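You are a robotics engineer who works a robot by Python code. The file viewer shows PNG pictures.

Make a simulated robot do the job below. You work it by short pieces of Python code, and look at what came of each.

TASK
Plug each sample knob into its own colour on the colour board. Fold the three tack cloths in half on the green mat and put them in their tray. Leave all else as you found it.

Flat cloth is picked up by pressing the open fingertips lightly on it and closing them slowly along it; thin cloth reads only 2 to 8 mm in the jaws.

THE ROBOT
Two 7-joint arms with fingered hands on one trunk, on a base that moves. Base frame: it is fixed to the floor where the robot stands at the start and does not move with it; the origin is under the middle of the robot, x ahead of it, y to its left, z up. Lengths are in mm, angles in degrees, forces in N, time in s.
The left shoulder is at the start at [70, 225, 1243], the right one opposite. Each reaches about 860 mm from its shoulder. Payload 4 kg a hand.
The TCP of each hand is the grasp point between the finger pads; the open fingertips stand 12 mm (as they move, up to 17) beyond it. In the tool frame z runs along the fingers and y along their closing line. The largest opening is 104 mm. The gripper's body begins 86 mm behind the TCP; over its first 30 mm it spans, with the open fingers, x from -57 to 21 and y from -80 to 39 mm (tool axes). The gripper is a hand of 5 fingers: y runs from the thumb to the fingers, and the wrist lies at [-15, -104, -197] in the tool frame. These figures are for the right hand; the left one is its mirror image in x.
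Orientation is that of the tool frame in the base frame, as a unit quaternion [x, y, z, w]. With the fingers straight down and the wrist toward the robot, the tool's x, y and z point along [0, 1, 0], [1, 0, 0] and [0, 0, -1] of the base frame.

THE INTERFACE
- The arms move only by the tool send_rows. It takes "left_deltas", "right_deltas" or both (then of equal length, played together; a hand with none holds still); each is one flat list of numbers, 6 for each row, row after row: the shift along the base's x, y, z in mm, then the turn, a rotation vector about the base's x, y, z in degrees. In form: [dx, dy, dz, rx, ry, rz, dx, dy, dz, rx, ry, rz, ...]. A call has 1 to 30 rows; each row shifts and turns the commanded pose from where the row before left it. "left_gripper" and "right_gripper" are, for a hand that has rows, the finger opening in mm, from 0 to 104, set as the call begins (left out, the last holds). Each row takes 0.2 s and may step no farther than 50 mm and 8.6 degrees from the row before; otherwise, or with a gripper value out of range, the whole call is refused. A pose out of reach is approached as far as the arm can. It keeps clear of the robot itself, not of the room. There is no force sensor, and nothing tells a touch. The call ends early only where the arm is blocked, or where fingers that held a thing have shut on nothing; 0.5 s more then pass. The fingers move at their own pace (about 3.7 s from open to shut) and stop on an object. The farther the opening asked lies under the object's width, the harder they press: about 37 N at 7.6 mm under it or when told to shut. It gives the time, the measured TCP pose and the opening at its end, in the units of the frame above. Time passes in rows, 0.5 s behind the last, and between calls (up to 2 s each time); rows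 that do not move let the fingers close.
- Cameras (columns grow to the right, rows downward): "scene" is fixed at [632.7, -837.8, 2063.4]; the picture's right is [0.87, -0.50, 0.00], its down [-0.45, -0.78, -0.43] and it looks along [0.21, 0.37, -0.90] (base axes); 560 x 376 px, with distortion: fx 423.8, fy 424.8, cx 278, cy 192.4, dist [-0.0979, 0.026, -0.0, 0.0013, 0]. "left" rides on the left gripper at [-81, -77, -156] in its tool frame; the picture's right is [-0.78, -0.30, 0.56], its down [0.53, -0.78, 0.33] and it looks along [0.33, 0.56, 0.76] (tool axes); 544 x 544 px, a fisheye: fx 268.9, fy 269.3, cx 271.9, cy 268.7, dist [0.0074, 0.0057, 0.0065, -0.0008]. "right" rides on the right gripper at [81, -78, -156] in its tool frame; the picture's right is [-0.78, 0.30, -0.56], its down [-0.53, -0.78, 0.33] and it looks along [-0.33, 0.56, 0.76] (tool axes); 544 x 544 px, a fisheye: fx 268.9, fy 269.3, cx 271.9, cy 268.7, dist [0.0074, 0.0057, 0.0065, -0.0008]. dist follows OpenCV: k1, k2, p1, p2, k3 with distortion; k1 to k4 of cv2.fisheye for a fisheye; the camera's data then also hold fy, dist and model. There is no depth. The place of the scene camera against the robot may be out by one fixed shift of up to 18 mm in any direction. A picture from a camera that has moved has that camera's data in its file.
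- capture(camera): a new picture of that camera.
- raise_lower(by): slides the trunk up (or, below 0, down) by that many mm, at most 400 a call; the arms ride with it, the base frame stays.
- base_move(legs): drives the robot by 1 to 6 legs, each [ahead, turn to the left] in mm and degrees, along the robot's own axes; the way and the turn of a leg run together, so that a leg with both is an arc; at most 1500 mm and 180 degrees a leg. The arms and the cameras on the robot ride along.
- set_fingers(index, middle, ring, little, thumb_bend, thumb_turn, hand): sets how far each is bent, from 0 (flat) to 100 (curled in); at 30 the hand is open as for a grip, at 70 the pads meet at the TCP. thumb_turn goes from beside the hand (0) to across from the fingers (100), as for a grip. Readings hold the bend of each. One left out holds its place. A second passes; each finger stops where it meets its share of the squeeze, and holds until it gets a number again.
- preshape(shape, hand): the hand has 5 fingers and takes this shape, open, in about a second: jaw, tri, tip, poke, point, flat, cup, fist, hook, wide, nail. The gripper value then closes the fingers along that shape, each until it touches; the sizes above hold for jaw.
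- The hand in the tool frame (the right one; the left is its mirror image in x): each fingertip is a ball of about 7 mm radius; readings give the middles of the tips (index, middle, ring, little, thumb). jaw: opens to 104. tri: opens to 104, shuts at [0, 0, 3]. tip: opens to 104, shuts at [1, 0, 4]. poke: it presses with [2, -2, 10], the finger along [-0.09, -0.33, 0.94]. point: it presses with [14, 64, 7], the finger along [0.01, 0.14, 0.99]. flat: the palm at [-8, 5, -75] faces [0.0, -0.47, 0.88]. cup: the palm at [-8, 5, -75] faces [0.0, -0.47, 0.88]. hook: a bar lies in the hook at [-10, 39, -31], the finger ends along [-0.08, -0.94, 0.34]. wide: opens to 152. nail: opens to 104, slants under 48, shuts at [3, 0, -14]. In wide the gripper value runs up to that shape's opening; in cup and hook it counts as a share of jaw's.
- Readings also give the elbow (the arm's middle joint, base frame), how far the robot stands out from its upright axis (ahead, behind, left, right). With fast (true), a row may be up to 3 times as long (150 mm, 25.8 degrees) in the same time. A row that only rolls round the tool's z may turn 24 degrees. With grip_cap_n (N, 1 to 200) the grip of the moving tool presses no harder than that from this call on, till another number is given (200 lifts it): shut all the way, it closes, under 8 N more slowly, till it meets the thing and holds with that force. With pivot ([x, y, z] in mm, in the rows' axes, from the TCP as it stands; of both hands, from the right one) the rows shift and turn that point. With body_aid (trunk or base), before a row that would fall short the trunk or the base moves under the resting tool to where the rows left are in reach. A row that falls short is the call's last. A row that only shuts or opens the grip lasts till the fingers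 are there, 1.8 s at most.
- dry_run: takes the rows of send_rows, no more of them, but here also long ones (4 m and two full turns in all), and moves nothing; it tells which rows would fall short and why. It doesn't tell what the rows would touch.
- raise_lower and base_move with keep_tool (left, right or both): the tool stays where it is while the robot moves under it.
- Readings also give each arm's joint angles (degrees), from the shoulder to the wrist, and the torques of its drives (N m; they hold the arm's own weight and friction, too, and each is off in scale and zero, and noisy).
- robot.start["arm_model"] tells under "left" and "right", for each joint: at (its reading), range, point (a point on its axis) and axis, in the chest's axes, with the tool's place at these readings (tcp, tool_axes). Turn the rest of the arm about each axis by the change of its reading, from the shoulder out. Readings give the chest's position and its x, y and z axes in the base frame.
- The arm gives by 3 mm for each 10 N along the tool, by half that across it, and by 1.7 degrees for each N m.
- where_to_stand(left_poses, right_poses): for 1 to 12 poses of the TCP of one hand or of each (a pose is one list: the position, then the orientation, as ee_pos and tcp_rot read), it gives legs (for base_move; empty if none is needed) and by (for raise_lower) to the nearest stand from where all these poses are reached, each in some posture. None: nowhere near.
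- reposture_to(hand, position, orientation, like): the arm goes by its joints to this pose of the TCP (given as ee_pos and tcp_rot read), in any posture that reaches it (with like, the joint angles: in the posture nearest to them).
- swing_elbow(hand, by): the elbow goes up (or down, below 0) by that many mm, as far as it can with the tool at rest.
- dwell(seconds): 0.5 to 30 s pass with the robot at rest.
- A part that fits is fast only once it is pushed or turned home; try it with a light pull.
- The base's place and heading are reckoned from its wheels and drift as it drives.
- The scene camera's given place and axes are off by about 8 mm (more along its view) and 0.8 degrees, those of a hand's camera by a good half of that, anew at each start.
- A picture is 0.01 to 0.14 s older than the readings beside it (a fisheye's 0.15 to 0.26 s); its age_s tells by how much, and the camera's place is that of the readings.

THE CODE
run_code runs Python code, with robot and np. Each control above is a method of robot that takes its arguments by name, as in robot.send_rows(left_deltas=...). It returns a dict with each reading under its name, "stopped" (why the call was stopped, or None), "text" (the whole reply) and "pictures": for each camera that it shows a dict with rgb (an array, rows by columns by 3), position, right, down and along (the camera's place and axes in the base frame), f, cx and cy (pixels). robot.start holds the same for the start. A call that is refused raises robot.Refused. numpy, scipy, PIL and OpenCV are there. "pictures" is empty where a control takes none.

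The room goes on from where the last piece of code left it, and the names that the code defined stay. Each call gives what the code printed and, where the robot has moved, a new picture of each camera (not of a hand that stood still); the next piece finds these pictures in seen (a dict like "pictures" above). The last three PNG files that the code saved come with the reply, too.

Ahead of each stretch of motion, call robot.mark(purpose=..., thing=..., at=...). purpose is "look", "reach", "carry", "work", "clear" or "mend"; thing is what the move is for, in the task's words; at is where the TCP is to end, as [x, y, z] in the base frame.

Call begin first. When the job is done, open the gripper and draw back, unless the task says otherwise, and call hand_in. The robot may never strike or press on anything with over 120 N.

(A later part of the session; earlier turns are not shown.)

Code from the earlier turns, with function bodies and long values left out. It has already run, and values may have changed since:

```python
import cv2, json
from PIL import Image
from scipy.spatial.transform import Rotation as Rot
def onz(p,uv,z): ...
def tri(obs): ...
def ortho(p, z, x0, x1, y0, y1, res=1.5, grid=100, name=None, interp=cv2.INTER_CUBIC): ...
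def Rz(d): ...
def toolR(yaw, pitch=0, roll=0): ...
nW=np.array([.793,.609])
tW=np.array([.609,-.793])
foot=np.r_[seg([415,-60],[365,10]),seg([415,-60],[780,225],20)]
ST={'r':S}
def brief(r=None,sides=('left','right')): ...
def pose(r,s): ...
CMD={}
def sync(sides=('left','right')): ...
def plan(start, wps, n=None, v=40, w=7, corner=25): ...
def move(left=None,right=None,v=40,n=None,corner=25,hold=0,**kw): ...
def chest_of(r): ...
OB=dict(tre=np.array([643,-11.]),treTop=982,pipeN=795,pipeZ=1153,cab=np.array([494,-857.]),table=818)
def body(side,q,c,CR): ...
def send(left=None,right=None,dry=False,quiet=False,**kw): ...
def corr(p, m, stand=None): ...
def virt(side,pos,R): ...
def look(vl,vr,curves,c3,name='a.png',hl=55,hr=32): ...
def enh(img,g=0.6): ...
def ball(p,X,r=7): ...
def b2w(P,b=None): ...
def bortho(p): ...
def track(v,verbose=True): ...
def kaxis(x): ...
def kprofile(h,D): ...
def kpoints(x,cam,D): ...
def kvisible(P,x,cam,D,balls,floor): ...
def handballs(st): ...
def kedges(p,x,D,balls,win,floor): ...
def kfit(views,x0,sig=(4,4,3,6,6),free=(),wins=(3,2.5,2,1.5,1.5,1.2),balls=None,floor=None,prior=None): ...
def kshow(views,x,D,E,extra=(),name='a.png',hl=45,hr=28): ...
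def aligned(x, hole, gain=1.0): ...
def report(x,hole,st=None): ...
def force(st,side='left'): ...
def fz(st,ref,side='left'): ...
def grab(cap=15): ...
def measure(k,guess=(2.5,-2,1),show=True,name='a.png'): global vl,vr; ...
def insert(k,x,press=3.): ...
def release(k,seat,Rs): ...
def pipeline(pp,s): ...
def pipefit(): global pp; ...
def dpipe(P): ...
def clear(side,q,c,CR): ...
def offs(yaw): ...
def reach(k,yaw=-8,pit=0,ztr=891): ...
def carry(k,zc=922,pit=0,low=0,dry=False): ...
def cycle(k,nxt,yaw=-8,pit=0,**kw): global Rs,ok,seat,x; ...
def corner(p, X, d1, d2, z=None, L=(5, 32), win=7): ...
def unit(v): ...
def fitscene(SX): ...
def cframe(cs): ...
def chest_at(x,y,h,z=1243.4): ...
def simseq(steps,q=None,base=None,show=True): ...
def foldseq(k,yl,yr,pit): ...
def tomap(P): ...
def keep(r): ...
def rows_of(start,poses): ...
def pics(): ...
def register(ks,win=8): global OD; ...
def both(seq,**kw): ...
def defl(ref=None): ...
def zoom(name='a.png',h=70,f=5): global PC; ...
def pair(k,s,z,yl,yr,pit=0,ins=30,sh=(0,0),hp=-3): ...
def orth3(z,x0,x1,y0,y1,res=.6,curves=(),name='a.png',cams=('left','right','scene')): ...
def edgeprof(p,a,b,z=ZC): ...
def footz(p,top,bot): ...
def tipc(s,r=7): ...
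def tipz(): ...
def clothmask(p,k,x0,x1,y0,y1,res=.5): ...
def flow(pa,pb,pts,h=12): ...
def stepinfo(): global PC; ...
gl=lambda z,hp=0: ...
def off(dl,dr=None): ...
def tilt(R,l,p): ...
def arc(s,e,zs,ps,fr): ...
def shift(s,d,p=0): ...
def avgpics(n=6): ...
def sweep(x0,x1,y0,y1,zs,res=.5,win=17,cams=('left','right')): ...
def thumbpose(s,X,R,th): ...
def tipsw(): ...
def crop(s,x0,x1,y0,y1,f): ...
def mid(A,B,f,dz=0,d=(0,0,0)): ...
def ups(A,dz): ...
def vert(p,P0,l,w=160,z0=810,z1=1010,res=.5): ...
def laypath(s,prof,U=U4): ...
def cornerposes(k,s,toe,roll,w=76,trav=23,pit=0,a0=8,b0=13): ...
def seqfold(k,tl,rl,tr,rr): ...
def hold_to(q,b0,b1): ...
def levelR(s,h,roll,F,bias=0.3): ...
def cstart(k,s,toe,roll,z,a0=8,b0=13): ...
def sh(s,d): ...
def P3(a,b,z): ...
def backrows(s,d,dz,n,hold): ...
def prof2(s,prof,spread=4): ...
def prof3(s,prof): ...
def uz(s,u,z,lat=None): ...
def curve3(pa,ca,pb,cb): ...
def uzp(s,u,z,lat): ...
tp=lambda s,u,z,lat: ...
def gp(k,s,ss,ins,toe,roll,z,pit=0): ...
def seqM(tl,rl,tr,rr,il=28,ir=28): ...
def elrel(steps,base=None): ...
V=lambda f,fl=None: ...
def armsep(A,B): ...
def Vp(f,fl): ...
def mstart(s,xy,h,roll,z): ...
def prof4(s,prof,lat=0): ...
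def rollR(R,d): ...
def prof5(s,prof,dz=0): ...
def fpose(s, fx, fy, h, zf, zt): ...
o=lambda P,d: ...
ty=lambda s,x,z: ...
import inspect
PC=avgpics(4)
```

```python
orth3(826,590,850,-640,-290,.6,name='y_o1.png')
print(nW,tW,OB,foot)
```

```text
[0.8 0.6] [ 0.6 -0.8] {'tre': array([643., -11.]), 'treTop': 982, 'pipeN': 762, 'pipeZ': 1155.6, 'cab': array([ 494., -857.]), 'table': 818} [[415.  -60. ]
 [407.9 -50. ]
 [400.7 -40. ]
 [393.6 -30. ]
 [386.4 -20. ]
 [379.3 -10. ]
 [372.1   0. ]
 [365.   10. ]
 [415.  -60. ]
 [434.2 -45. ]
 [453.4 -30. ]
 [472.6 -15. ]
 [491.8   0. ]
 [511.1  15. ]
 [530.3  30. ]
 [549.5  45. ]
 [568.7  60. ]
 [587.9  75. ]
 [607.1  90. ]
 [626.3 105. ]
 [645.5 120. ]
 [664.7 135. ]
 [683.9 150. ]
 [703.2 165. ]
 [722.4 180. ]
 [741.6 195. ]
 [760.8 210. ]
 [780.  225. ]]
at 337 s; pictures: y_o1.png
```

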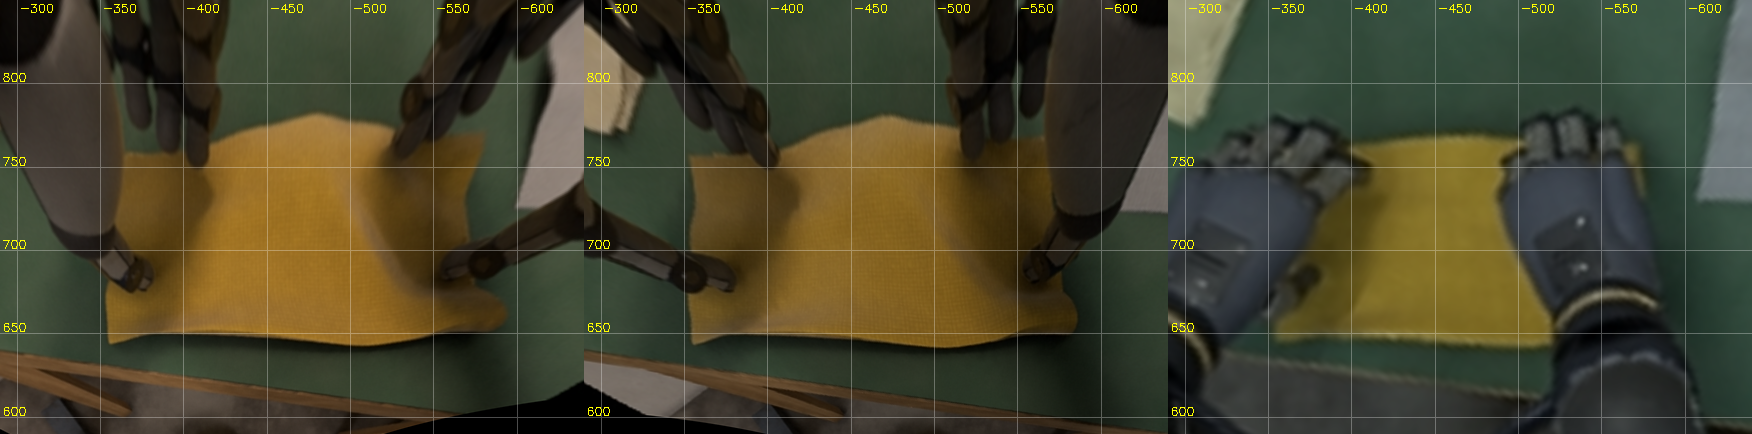

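```python
TC=np.array([984.5,-777.5]); TH=-8.0
def tpose(u,z,pitch,sp=169,toe=(27,27),v=0,th=None,tc=None):
    th=TH if th is None else th; tc=TC if tc is None else tc
    U=Rz(th)[:2,0]; Lv=Rz(th)[:2,1]; out=[]
    for sg,t in((1,-toe[0]),(-1,toe[1])):
        out.append((np.r_[tc+U*u+Lv*(v+sg*sp/2),z],tilt(toolR(th+t),Lv,pitch)))
    return out
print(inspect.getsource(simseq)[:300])
PL=(np.array([661,-386,832.5]),toolR(-27,6)); PR=(np.array([661,-555,832.5]),toolR(27,6))
for T,zc in(((407,-416,-20),1293),((407,-416,-20),1230),((415,-425,-26),1260)):
    print('---',T,zc)
    b0=np.array([304.7,-388.4]); Z=Rz(T[2]+6.85)
    A=[(p+[25,0,155],R) for p,R in(PL,PR)]
    B=[(Z@(p-np.r_[b0,0])+np.r_[T[:2],zc-1293],Z@R) for p,R in A]
    st=[('pinch',PL,PR),('lift',*A),('base',(T[0],T[1],T[2],zc)),('pre',*tpose(-150,985,8)),('rim',*tpose(-30,930,15)),('in',*tpose(10,895,20)),('lay',*tpose(58,846,25))]
    simseq(st)
```

```text
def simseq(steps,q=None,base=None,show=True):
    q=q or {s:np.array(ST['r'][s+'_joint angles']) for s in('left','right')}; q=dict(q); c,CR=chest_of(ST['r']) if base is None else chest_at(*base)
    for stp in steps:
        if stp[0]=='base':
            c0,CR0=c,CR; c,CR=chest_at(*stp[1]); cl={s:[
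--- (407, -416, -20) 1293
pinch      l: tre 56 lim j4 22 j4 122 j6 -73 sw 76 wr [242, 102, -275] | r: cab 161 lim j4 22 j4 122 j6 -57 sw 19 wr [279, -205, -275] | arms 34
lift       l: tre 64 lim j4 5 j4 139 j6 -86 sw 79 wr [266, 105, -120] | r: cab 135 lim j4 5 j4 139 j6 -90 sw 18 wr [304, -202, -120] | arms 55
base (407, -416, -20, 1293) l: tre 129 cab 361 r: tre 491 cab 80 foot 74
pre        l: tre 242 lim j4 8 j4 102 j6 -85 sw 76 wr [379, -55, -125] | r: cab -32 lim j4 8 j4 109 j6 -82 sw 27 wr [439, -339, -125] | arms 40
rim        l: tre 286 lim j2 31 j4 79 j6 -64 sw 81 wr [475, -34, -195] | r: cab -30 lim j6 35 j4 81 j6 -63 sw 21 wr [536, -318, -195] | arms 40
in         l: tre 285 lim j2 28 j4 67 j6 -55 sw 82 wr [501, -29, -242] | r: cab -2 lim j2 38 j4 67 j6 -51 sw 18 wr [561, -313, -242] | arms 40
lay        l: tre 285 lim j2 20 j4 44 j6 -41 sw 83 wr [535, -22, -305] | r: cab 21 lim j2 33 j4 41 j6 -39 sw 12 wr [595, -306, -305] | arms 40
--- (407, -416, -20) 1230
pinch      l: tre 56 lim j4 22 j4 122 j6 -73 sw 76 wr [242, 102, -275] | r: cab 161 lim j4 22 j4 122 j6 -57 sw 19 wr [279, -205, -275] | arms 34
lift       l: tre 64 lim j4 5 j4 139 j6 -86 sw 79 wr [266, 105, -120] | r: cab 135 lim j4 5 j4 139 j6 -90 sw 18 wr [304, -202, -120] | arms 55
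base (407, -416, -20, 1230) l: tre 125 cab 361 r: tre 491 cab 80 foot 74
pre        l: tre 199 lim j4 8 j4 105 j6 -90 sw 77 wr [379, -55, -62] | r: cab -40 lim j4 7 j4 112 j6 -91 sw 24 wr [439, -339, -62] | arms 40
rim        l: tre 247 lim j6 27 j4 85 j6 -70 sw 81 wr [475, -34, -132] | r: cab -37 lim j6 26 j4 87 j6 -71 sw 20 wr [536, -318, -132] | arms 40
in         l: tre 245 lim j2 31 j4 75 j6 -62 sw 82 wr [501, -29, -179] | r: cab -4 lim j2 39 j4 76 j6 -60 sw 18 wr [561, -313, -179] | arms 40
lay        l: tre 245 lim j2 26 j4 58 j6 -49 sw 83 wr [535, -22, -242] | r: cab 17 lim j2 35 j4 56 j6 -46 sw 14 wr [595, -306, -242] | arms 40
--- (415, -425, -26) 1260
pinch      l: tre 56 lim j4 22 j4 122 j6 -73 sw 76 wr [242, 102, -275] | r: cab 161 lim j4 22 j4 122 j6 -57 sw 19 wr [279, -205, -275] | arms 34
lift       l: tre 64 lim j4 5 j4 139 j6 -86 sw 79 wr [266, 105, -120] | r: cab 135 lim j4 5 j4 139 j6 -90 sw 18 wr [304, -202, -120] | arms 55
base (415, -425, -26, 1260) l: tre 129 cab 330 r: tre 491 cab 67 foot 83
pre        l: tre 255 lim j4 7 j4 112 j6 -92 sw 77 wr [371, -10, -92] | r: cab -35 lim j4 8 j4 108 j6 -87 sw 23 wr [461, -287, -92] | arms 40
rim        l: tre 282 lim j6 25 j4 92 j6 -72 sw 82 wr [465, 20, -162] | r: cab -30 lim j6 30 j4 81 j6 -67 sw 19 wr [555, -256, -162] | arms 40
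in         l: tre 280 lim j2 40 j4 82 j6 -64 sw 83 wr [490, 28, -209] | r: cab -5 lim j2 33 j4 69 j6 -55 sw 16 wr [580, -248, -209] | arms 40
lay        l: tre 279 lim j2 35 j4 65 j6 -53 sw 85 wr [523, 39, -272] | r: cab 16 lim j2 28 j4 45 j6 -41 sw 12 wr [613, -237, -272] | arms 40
at 337 s; pictures: none, as the robot has not moved
```

```python
for T,zc,sw,toe in(((407,-416,-20),1270,0,(27,27)),((430,-395,-20),1270,0,(27,27)),((430,-395,-20),1270,0,(35,15)),((450,-400,-25),1270,0,(32,20)),((450,-400,-25),1270,None,(32,20))):
    print('---',T,zc,sw,toe)
    b0=np.array([304.7,-388.4]); Z=Rz(T[2]+6.85)
    A=[(p+[25,0,155],R) for p,R in(PL,PR)]
    st=[('pinch',PL,PR),('lift',*A),('base',(T[0],T[1],T[2],zc))]+([('swing','right',sw)] if sw is not None else [])+[('pre',*tpose(-150,985,8,toe=toe)),('rim',*tpose(-30,930,15,toe=toe)),('in',*tpose(10,895,20,toe=toe)),('lay',*tpose(58,846,22,toe=toe))]
    simseq(st)
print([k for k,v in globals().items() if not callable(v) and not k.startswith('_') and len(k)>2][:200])
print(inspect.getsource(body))
```

```text
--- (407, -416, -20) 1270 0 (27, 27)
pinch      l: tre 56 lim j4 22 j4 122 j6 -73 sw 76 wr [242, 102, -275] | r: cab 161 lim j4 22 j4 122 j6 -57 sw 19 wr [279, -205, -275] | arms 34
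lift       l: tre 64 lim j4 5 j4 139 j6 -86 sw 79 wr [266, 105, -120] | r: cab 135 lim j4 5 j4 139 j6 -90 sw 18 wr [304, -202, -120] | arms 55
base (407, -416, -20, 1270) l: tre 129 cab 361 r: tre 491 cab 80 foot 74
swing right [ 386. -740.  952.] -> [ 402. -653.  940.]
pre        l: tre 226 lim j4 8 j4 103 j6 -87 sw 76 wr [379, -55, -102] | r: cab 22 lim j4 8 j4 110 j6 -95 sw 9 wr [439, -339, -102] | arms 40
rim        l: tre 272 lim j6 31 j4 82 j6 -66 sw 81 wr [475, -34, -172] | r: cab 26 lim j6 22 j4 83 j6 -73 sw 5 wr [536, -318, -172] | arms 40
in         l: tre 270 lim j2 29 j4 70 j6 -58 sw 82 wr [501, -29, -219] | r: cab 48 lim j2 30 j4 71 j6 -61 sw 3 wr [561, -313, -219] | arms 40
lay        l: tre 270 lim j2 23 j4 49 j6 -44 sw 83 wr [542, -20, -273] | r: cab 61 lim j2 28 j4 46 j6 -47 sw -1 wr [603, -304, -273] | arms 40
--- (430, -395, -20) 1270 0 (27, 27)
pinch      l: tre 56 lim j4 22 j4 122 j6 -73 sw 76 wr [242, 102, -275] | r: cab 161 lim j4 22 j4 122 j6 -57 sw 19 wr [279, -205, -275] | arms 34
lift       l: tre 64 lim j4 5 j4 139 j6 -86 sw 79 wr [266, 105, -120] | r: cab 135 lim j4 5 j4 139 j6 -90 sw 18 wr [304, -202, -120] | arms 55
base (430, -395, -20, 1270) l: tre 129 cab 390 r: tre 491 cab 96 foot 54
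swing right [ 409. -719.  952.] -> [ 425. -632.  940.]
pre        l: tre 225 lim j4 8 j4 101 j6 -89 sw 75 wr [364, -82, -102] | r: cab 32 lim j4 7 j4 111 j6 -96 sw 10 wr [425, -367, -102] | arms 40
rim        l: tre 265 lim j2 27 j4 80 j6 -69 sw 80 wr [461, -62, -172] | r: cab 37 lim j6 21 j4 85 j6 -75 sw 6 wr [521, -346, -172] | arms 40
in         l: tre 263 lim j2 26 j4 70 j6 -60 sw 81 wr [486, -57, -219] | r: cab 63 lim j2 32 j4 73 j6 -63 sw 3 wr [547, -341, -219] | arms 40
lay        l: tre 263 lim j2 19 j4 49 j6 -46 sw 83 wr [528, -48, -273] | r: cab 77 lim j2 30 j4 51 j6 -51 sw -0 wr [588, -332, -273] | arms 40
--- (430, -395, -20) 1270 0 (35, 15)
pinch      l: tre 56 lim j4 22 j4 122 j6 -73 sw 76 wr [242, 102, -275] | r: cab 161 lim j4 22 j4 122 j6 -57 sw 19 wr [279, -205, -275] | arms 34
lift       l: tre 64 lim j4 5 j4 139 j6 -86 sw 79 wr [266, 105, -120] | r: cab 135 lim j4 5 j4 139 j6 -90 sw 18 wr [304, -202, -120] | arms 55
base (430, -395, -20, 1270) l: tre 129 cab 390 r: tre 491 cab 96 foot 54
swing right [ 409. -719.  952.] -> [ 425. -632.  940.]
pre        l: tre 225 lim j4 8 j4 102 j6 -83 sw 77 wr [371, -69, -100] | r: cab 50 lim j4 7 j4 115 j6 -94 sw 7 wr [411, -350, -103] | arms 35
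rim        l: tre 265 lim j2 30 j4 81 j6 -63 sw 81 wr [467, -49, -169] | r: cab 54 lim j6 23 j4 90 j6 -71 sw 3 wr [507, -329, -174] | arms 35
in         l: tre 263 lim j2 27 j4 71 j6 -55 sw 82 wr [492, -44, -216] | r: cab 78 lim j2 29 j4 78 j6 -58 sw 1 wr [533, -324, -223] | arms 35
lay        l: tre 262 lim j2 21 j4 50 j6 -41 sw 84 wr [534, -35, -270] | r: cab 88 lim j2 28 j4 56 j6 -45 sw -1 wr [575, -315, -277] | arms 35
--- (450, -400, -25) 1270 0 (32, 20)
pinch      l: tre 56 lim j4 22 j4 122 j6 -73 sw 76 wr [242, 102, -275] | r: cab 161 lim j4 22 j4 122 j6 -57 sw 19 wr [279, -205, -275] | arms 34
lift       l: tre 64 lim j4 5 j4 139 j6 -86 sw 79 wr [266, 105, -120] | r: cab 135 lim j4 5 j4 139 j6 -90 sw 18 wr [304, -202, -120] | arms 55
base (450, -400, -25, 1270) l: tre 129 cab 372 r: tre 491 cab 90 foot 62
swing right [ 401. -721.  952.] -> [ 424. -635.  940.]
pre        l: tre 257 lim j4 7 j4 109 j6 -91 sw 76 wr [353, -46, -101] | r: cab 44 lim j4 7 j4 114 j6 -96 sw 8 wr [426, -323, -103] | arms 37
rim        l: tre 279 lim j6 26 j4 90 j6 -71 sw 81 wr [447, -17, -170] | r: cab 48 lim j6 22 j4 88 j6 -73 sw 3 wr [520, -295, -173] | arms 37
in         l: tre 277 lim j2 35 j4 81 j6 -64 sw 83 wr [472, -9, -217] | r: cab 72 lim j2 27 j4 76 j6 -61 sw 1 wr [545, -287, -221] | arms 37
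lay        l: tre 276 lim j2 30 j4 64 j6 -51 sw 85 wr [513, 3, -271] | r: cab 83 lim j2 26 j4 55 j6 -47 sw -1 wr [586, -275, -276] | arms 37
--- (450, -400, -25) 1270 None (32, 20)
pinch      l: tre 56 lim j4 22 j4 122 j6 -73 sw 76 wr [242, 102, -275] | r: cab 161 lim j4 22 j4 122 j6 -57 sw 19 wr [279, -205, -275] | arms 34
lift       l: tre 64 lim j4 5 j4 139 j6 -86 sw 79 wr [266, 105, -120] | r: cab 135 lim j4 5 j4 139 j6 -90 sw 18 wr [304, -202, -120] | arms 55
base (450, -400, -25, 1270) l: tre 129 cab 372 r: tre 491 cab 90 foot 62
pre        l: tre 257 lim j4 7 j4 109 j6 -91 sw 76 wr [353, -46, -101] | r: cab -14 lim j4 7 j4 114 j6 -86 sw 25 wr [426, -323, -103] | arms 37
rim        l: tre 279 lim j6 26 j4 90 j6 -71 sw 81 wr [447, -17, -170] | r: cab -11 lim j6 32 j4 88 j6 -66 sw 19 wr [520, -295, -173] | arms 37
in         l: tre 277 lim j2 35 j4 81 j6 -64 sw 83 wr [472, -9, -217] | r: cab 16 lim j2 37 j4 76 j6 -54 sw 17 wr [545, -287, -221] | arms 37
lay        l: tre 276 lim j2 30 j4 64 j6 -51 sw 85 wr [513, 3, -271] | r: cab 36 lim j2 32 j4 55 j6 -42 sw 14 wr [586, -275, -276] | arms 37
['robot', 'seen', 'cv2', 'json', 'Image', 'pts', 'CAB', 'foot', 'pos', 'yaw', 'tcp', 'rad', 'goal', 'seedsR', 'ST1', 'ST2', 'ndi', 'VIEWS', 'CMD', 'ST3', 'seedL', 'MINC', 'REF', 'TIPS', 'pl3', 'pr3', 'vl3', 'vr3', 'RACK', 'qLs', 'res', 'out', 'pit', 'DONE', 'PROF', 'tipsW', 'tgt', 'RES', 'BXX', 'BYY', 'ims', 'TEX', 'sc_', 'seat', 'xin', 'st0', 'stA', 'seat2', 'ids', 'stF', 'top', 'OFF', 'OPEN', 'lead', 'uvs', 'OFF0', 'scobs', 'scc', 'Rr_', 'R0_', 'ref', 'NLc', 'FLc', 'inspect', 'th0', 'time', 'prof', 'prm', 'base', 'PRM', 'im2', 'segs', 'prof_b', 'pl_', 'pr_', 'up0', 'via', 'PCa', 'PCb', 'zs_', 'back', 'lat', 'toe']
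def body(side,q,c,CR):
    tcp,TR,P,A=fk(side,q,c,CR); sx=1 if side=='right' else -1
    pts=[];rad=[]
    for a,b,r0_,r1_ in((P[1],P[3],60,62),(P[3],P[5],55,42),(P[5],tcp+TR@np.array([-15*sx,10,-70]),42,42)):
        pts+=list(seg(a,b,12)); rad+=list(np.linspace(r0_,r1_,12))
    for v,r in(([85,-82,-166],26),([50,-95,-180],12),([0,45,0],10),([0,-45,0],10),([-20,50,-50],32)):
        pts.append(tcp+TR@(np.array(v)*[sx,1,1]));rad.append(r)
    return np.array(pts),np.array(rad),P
at 337 s; pictures: none, as the robot has not moved
```

```python
print('left leg',onz(PC['left'],[[588/1.6,742/1.6]],0),onz(PC['right'],[[(932-870)/1.6,417/1.6]],0))
print('right leg',onz(PC['left'],[[855/1.6,450/1.6]],0),onz(PC['right'],[[(1100-870)/1.6,770/1.6]],0))
ims=[ortho(PC[s],0,0,1200,-1300,200,2.0,100) for s in('left','right')]
Image.fromarray(np.hstack([enh(i,.6) for i in ims])).save('floor_a.png')
im=ortho(PC['scene'],0,-200,1000,-1200,300,2.0,100); Image.fromarray(enh(im,.6)).save('floor_b.png')
```

```text
left leg [[726.5 -35.7   0. ]] [[735.9 -55.1  -0. ]]
right leg [[ 613.7 -875.8    0. ]] [[ 613.4 -881.1    0. ]]
at 337 s; pictures: floor_a.png, floor_b.png
```

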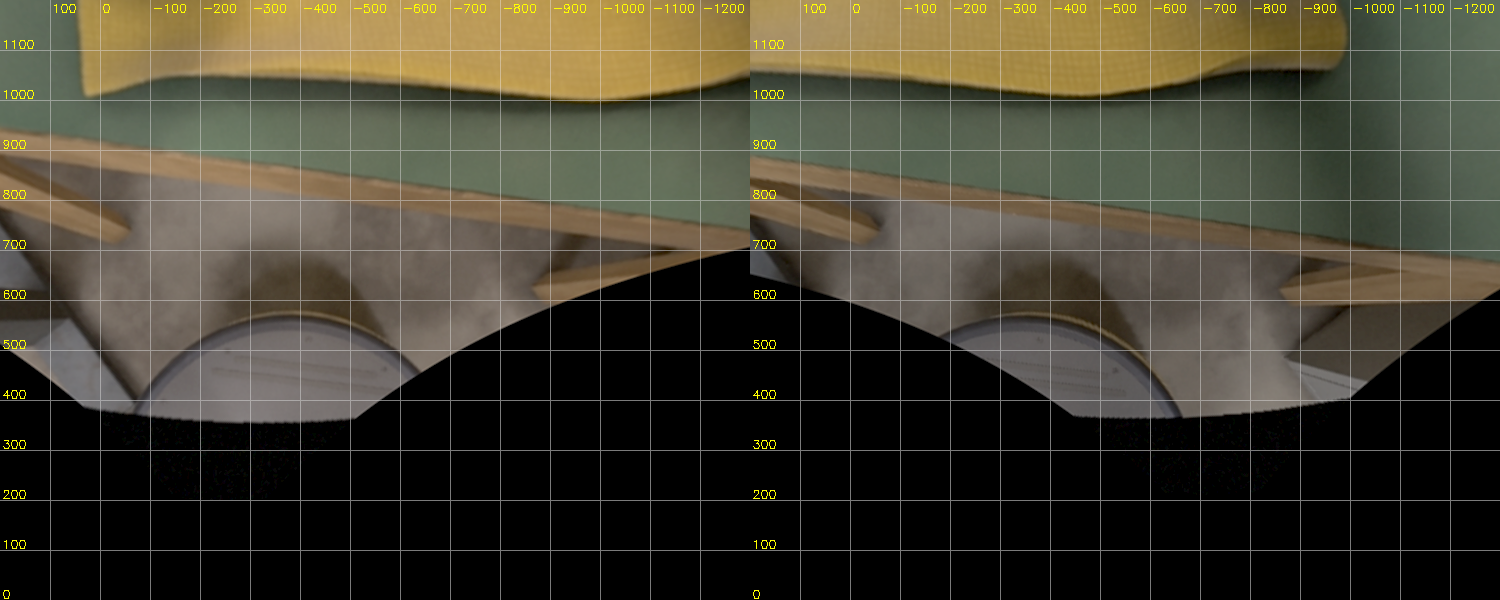

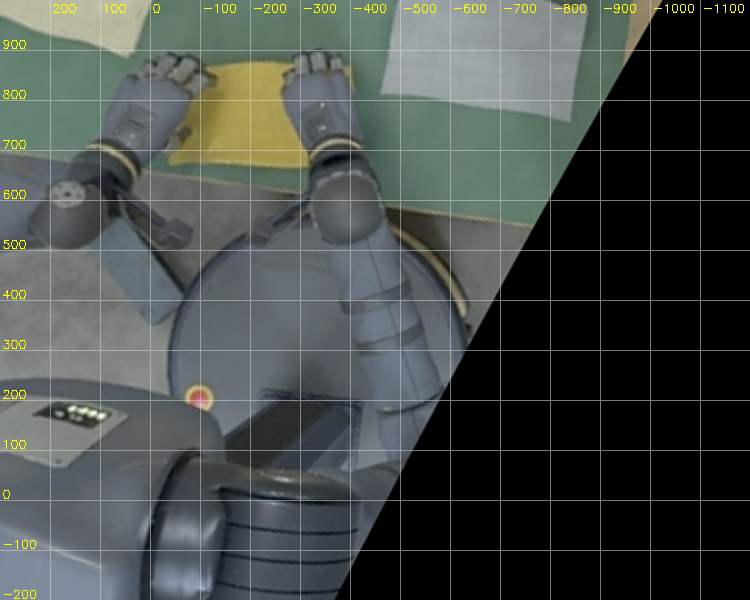

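```python
def tips_at(s,w):
    F=np.array(ST['r'][s+'_fingertips']).copy(); d=(ST['r'][s+'_gripper_width']-w)/2
    F[:4,1]-=d; F[4,1]+=d; return F
def pinchpose(s,xy,h,zf,zt,w,roll=0):
    F=tips_at(s,w); best=None
    for p in np.arange(-25,25,.1):
        R=toolR(h,p,roll); z=(F@R.T)[:,2]; e=abs((z[4]-z[:4].min())-(zt-zf))
        if best is None or e<best[0]: best=(e,p,R)
    R=best[2]; W=F@R.T; P=np.r_[xy,zt-W[4,2]]
    print(s,'pitch',round(best[1],1),'tcp',P.round(1),'thumb',(P+W[4]).round(1),'idx',(P+W[0]).round(1),'mid',(P+W[1]).round(1)); return (P,R)
PL=pinchpose('left',(664,-387),-27,831.0,825.3,46); PR=pinchpose('right',(661,-553),27,832.0,825.8,46)
robot.mark(purpose='reach',thing='yellow tack cloth (at its crease)',at=PR[0].tolist())
move([sh('left',(0,0,18)),ups(PL,24),ups(PL,0)],[sh('right',(0,0,18)),ups(PR,26),ups(PR,0)],n=8,corner=10,hold=1,lg=46,rg=46)
brief(); tipsw(); zoom('z1.png')
```

```text
left pitch 6.2 tcp [ 664.  -387.   831.5] thumb [ 636.8 -374.2  825.3] idx [ 688.1 -406.4  831. ] mid [ 696.3 -390.5  831.1]
right pitch 7.3 tcp [ 661.  -553.   832.3] thumb [ 634.6 -566.4  825.8] idx [ 685.8 -534.1  832.8] mid [ 692.8 -549.   832. ]
left tre 56 pipe 206 cab 412 wall 388 table 42 lim 20 | el [ 624.8  -25.  1100.3] sw 76
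right tre 450 pipe 507 cab 162 wall 500 table 43 lim 19 | el [ 254.  -703.5  987.1] sw 19
arms 33
t 338.9 stopped None base [307.8, -391.4, -7.0] chest [303.5, -388.2, 1293.5]
  left [662.0, -387.8, 835.1] [0.8518, 0.5213, 0.025, 0.045] w 45.7 el [624.0, -24.0, 1101.0] q [47.8, 35.1, -106.9, 121.7, -6.4, -72.8, 89.6]
  right [661.7, -553.3, 836.7] [0.5222, 0.8504, 0.054, 0.036] w 45.7 el [255.0, -701.0, 987.0] q [-18.6, 17.0, -15.1, 122.4, 20.6, -56.0, -14.3]
left [[686.5, -406.7, 833.8], [694.9, -391.3, 834.2], [700.5, -376.6, 837.6], [708.4, -362.7, 850.7], [636.4, -373.1, 829.4]]
right [[685.8, -534.1, 836.5], [693.9, -548.9, 836.2], [700.7, -564.9, 840.0], [708.0, -576.7, 852.8], [635.5, -566.0, 830.1]]
at 339 s; pictures: scene, right, left, z1.png
```

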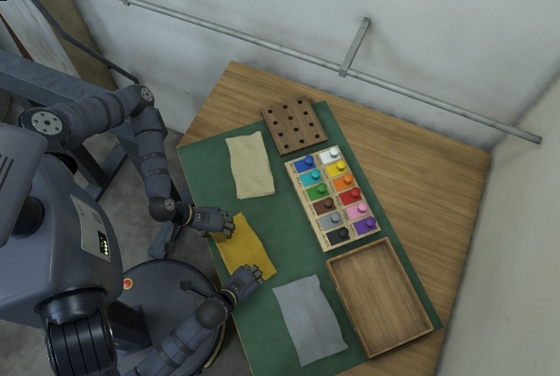

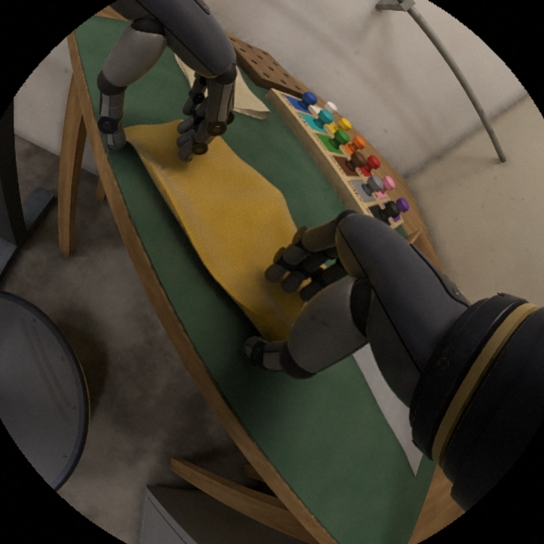

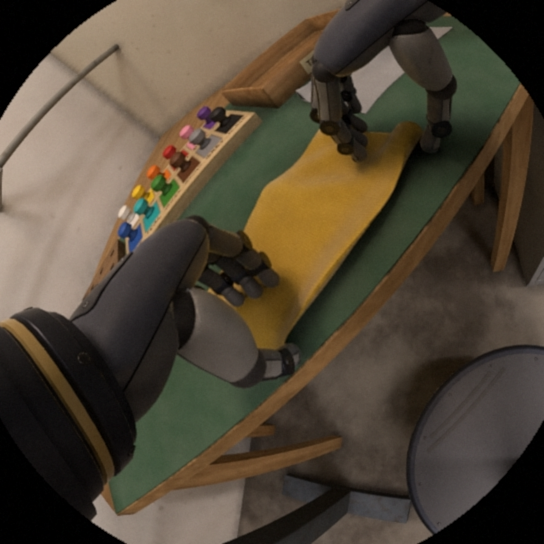

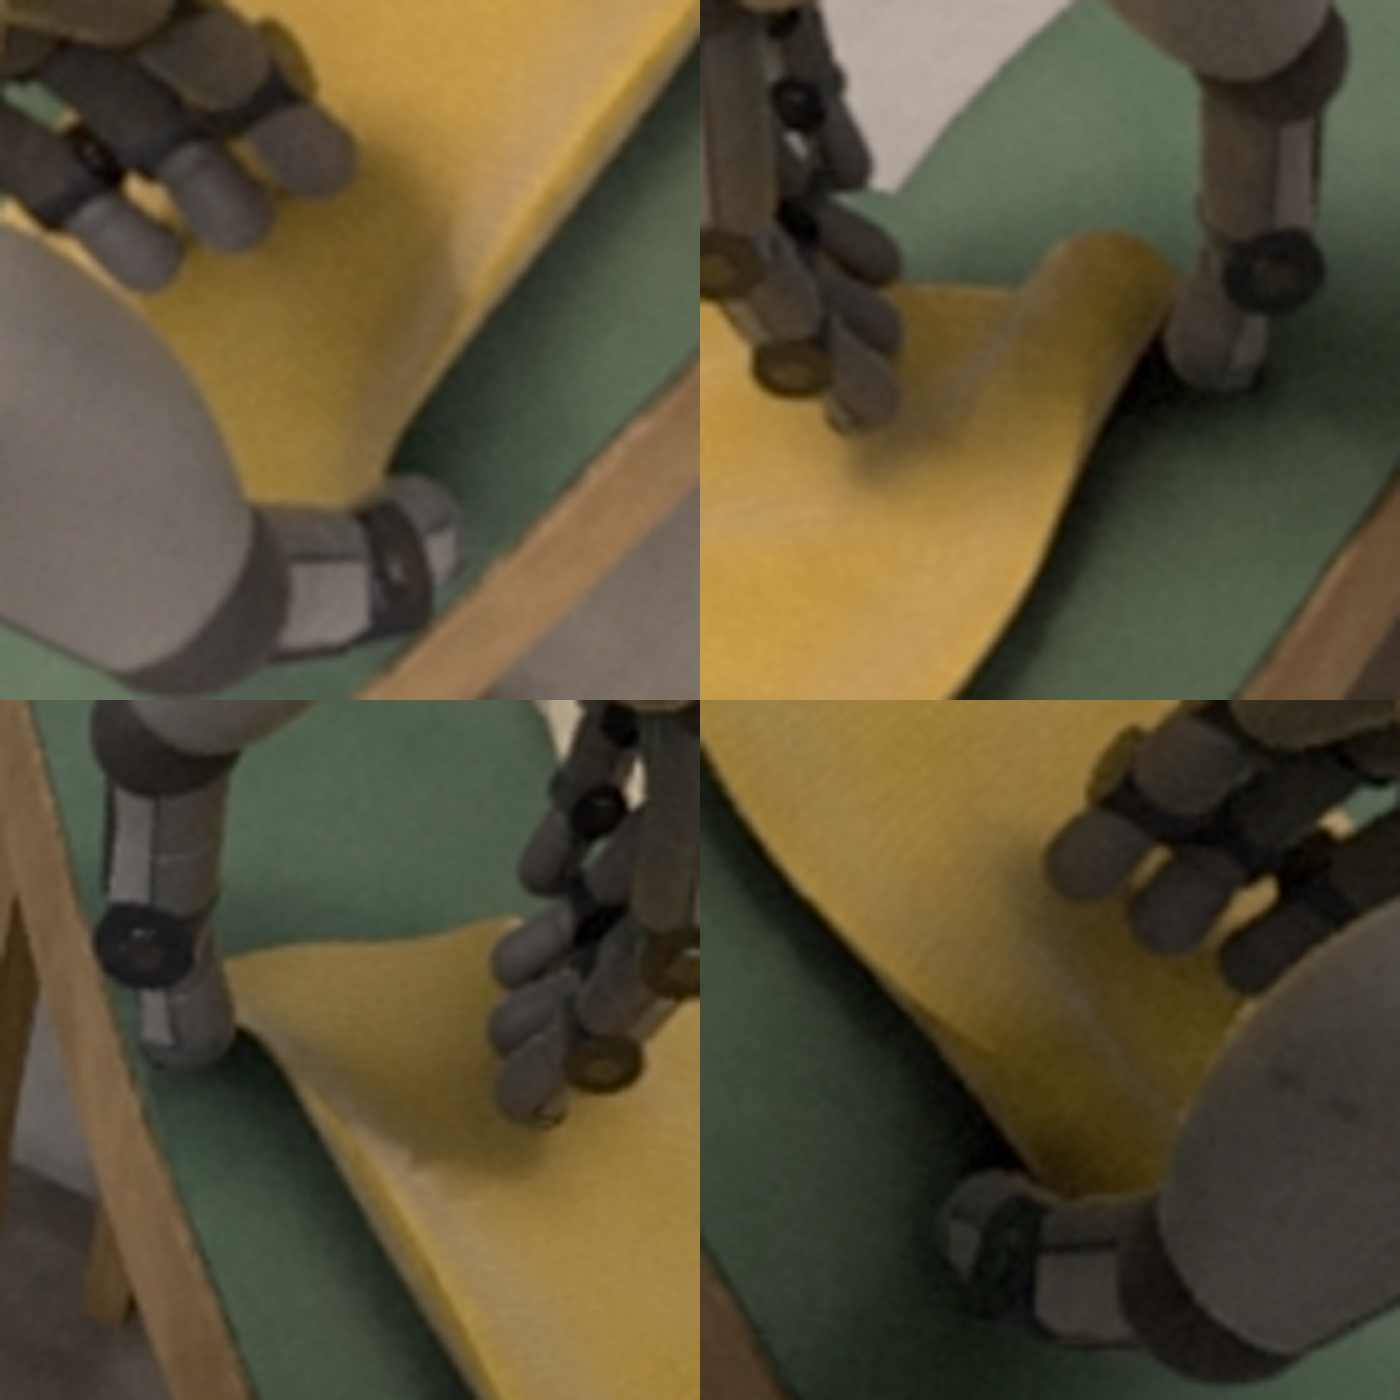

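```python
r=robot.capture(camera='left'); print([k for k in r.keys()][:30]); print(r['text'][:900])
print(ST['r']['left_joint torques'],ST['r']['right_joint torques'])
for s in('left','right'):
    p,R=pose(ST['r'],s); print(s,(p-CMD[s][0]).round(1),np.degrees(Rot.from_matrix(R@CMD[s][1].T).as_rotvec()).round(2))
```

```text
['stopped', 'text', 'taken', 'pictures']
taken
[9.98, 1.05, 1.51, 0.47, 0.06, 0.09, -0.56] [1.58, 1.95, 1.55, 5.34, -0.16, 0.26, -0.22]
left [-2.  -0.8  3.6] [-0.1  0.4 -0.1]
right [ 0.7 -0.3  4.4] [-0.2 -0.2 -0.1]
at 339 s; pictures: none, as the robot has not moved
```

```python
move([sh('left',(0.5,0,-3))],[sh('right',(0,0,-3.5))],n=2,quiet=True)
brief(); tipsw(); print(ST['r']['left_joint torques'],ST['r']['right_joint torques'])
```

```text
t 339.8 stopped None base [307.8, -391.4, -7.0] chest [302.2, -387.9, 1293.5]
  left [662.3, -387.9, 835.1] [0.8519, 0.5213, 0.024, 0.044] w 46.4 el [625.0, -24.0, 1101.0] q [47.9, 35.2, -106.7, 121.5, -5.9, -72.4, 89.4]
  right [661.7, -553.4, 836.2] [0.5222, 0.8504, 0.054, 0.036] w 46.8 el [256.0, -701.0, 986.0] q [-18.3, 17.0, -15.2, 122.1, 20.6, -56.1, -14.2]
left [[686.8, -406.8, 833.8], [695.2, -391.4, 834.1], [700.8, -376.7, 837.5], [708.7, -362.8, 850.6], [636.7, -373.2, 829.5]]
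right [[685.8, -534.2, 836.0], [693.9, -549.0, 835.7], [700.7, -565.0, 839.5], [708.0, -576.8, 852.3], [635.7, -566.5, 830.0]]
[7.58, 2.31, -0.1, -1.64, 0.48, -0.19, -0.64] [0.46, 2.26, 0.86, 3.17, -0.23, -0.44, -0.26]
at 340 s; pictures: scene
```

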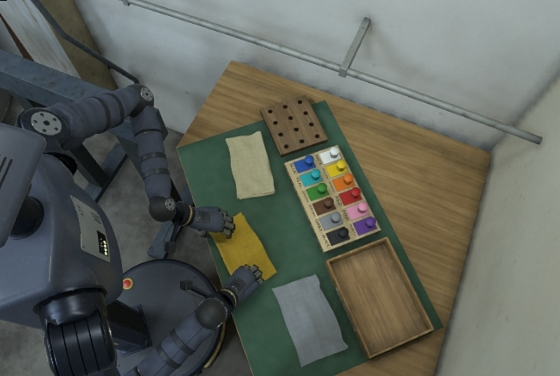

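```python
PL=(np.array([663.5,-387.5,832.0]),toolR(-27,3.2)); PR=(np.array([661.5,-553.3,832.8]),toolR(27,3.2))
robot.mark(purpose='work',thing='yellow tack cloth (pinch at its crease)',at=PR[0].tolist())
move([PL],[PR],n=2,quiet=True); tipsw()
move([PL],[PR],n=9,quiet=True,lg=0,rg=0,grip_cap_n=10)
brief(); tipsw(); zoom('z2.png')
```

```text
left [[687.9, -406.2, 831.1], [696.2, -390.7, 831.6], [701.9, -376.1, 835.1], [710.3, -362.5, 848.1], [636.4, -373.3, 828.6]]
right [[686.0, -533.9, 832.6], [694.1, -548.7, 832.3], [701.2, -564.6, 836.0], [709.3, -576.1, 848.7], [631.0, -567.4, 830.0]]
t 346.1 stopped None base [307.8, -391.4, -7.0] chest [303.0, -388.0, 1293.4]
  left [660.4, -387.9, 834.5] [0.8527, 0.5218, 0.012, 0.023] w 0.0 el [628.0, -27.0, 1103.0] q [48.8, 34.7, -106.0, 121.5, -1.5, -72.7, 87.9]
  right [662.8, -552.8, 835.2] [0.5226, 0.852, 0.027, 0.018] w 0.0 el [269.0, -698.0, 982.0] q [-15.8, 16.1, -16.0, 121.8, 19.1, -61.9, -12.8]
left [[659.2, -394.6, 830.9], [665.2, -377.9, 830.7], [673.1, -363.2, 834.0], [681.5, -349.6, 846.5], [651.1, -383.2, 829.0]]
right [[666.9, -543.5, 831.1], [673.7, -558.5, 832.4], [675.5, -578.4, 836.4], [682.8, -589.3, 847.9], [655.2, -555.0, 830.6]]
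at 346 s; pictures: scene, right, left, z2.png
```

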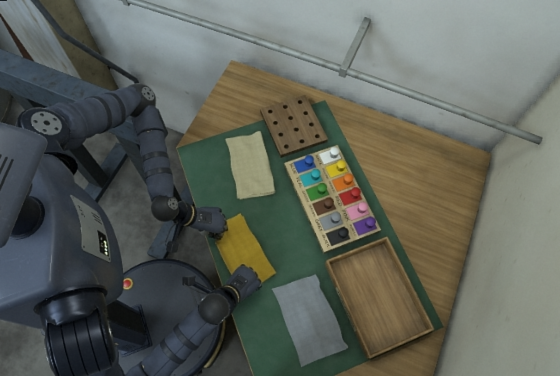

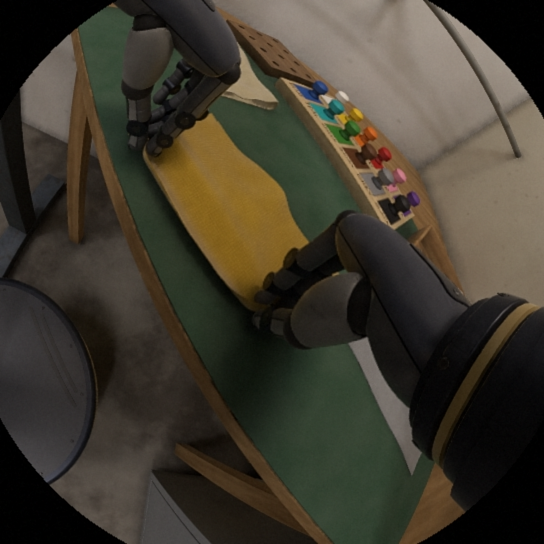

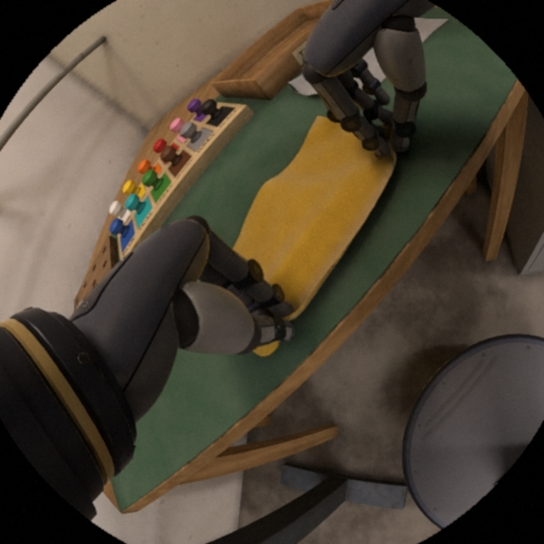

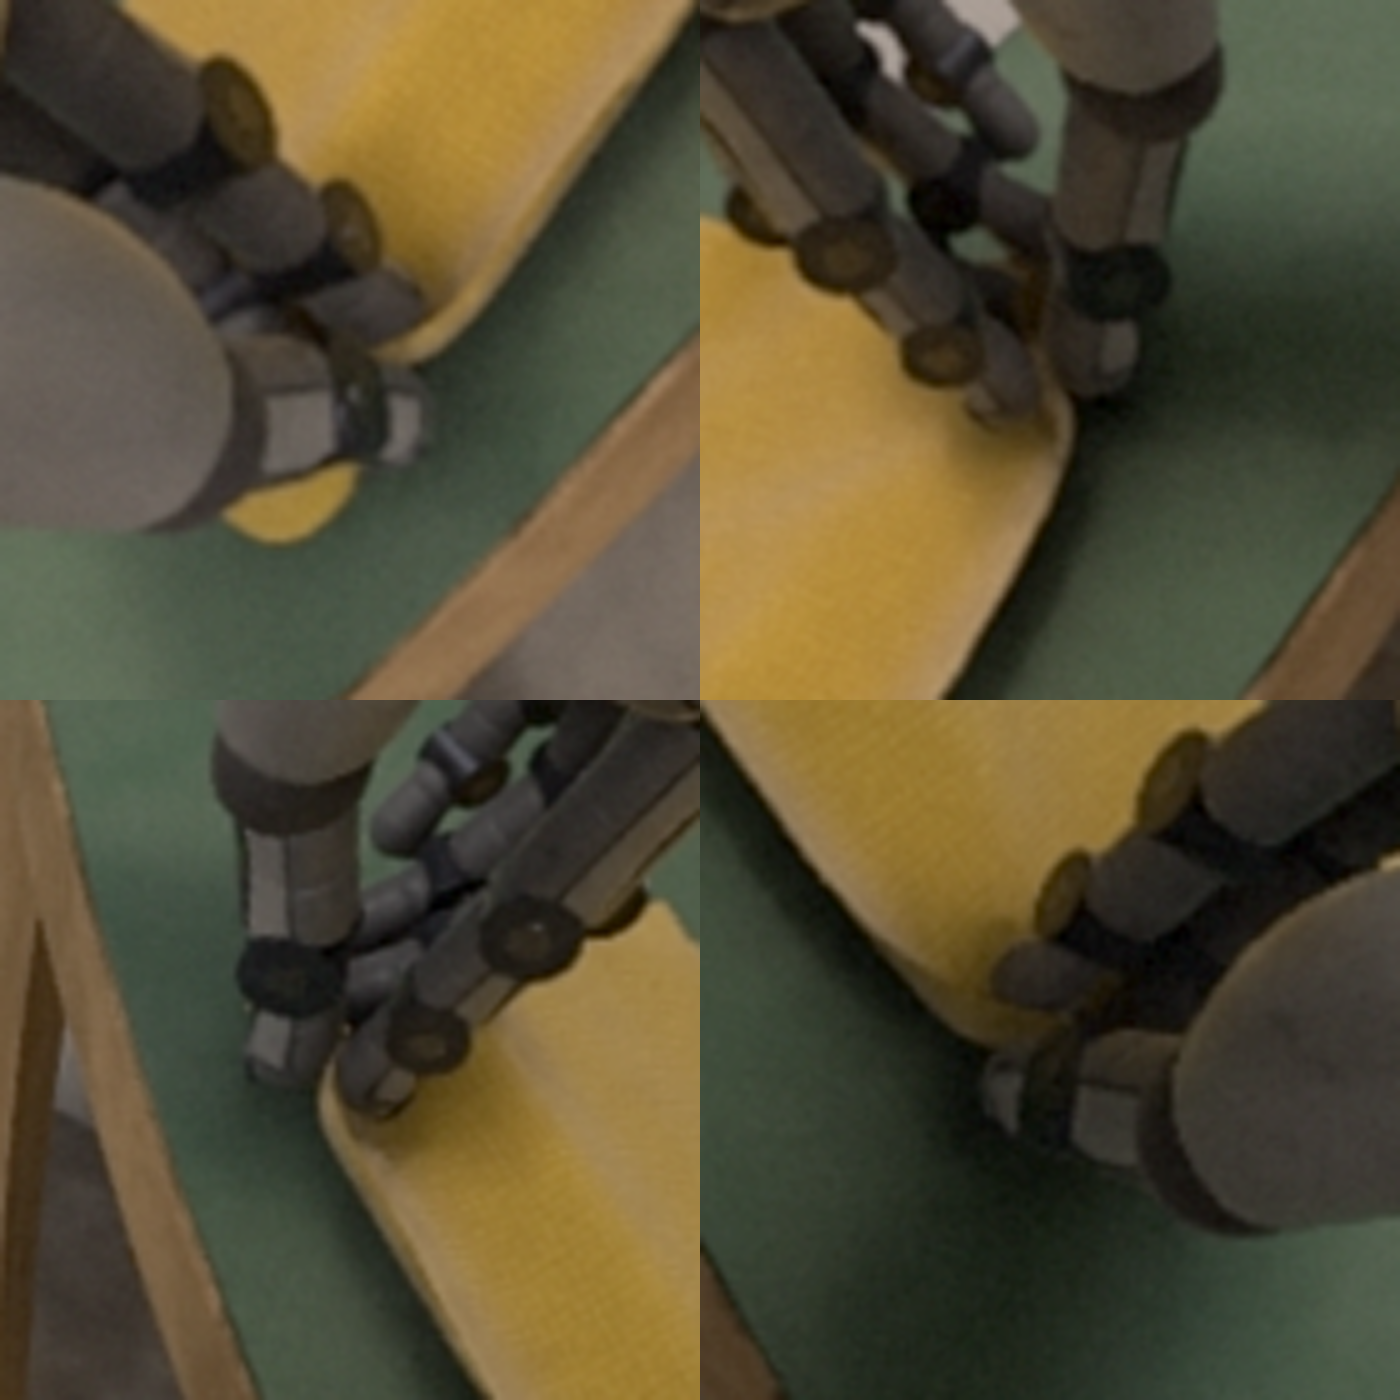

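```python
robot.mark(purpose='carry',thing='yellow tack cloth (to the tray)',at=[1030,-870,848])
move([sh('left',(8,0,38))],[sh('right',(8,0,38))],n=4,quiet=True)
brief(); zoom('z3.png',h=110,f=3)
```

```text
t 347.9 stopped None base [307.8, -391.4, -7.0] chest [304.7, -388.5, 1293.1]
  left [670.3, -387.1, 868.7] [0.8522, 0.5225, 0.013, 0.023] w 0.0 el [639.0, -23.0, 1120.0] q [52.6, 35.8, -104.2, 126.1, 3.2, -75.6, 86.1]
  right [670.8, -553.1, 873.2] [0.5226, 0.852, 0.026, 0.017] w 0.0 el [286.0, -700.0, 978.0] q [-12.7, 16.2, -15.7, 126.9, 19.6, -69.5, -10.4]
at 348 s; pictures: scene, right, left, z3.png
```

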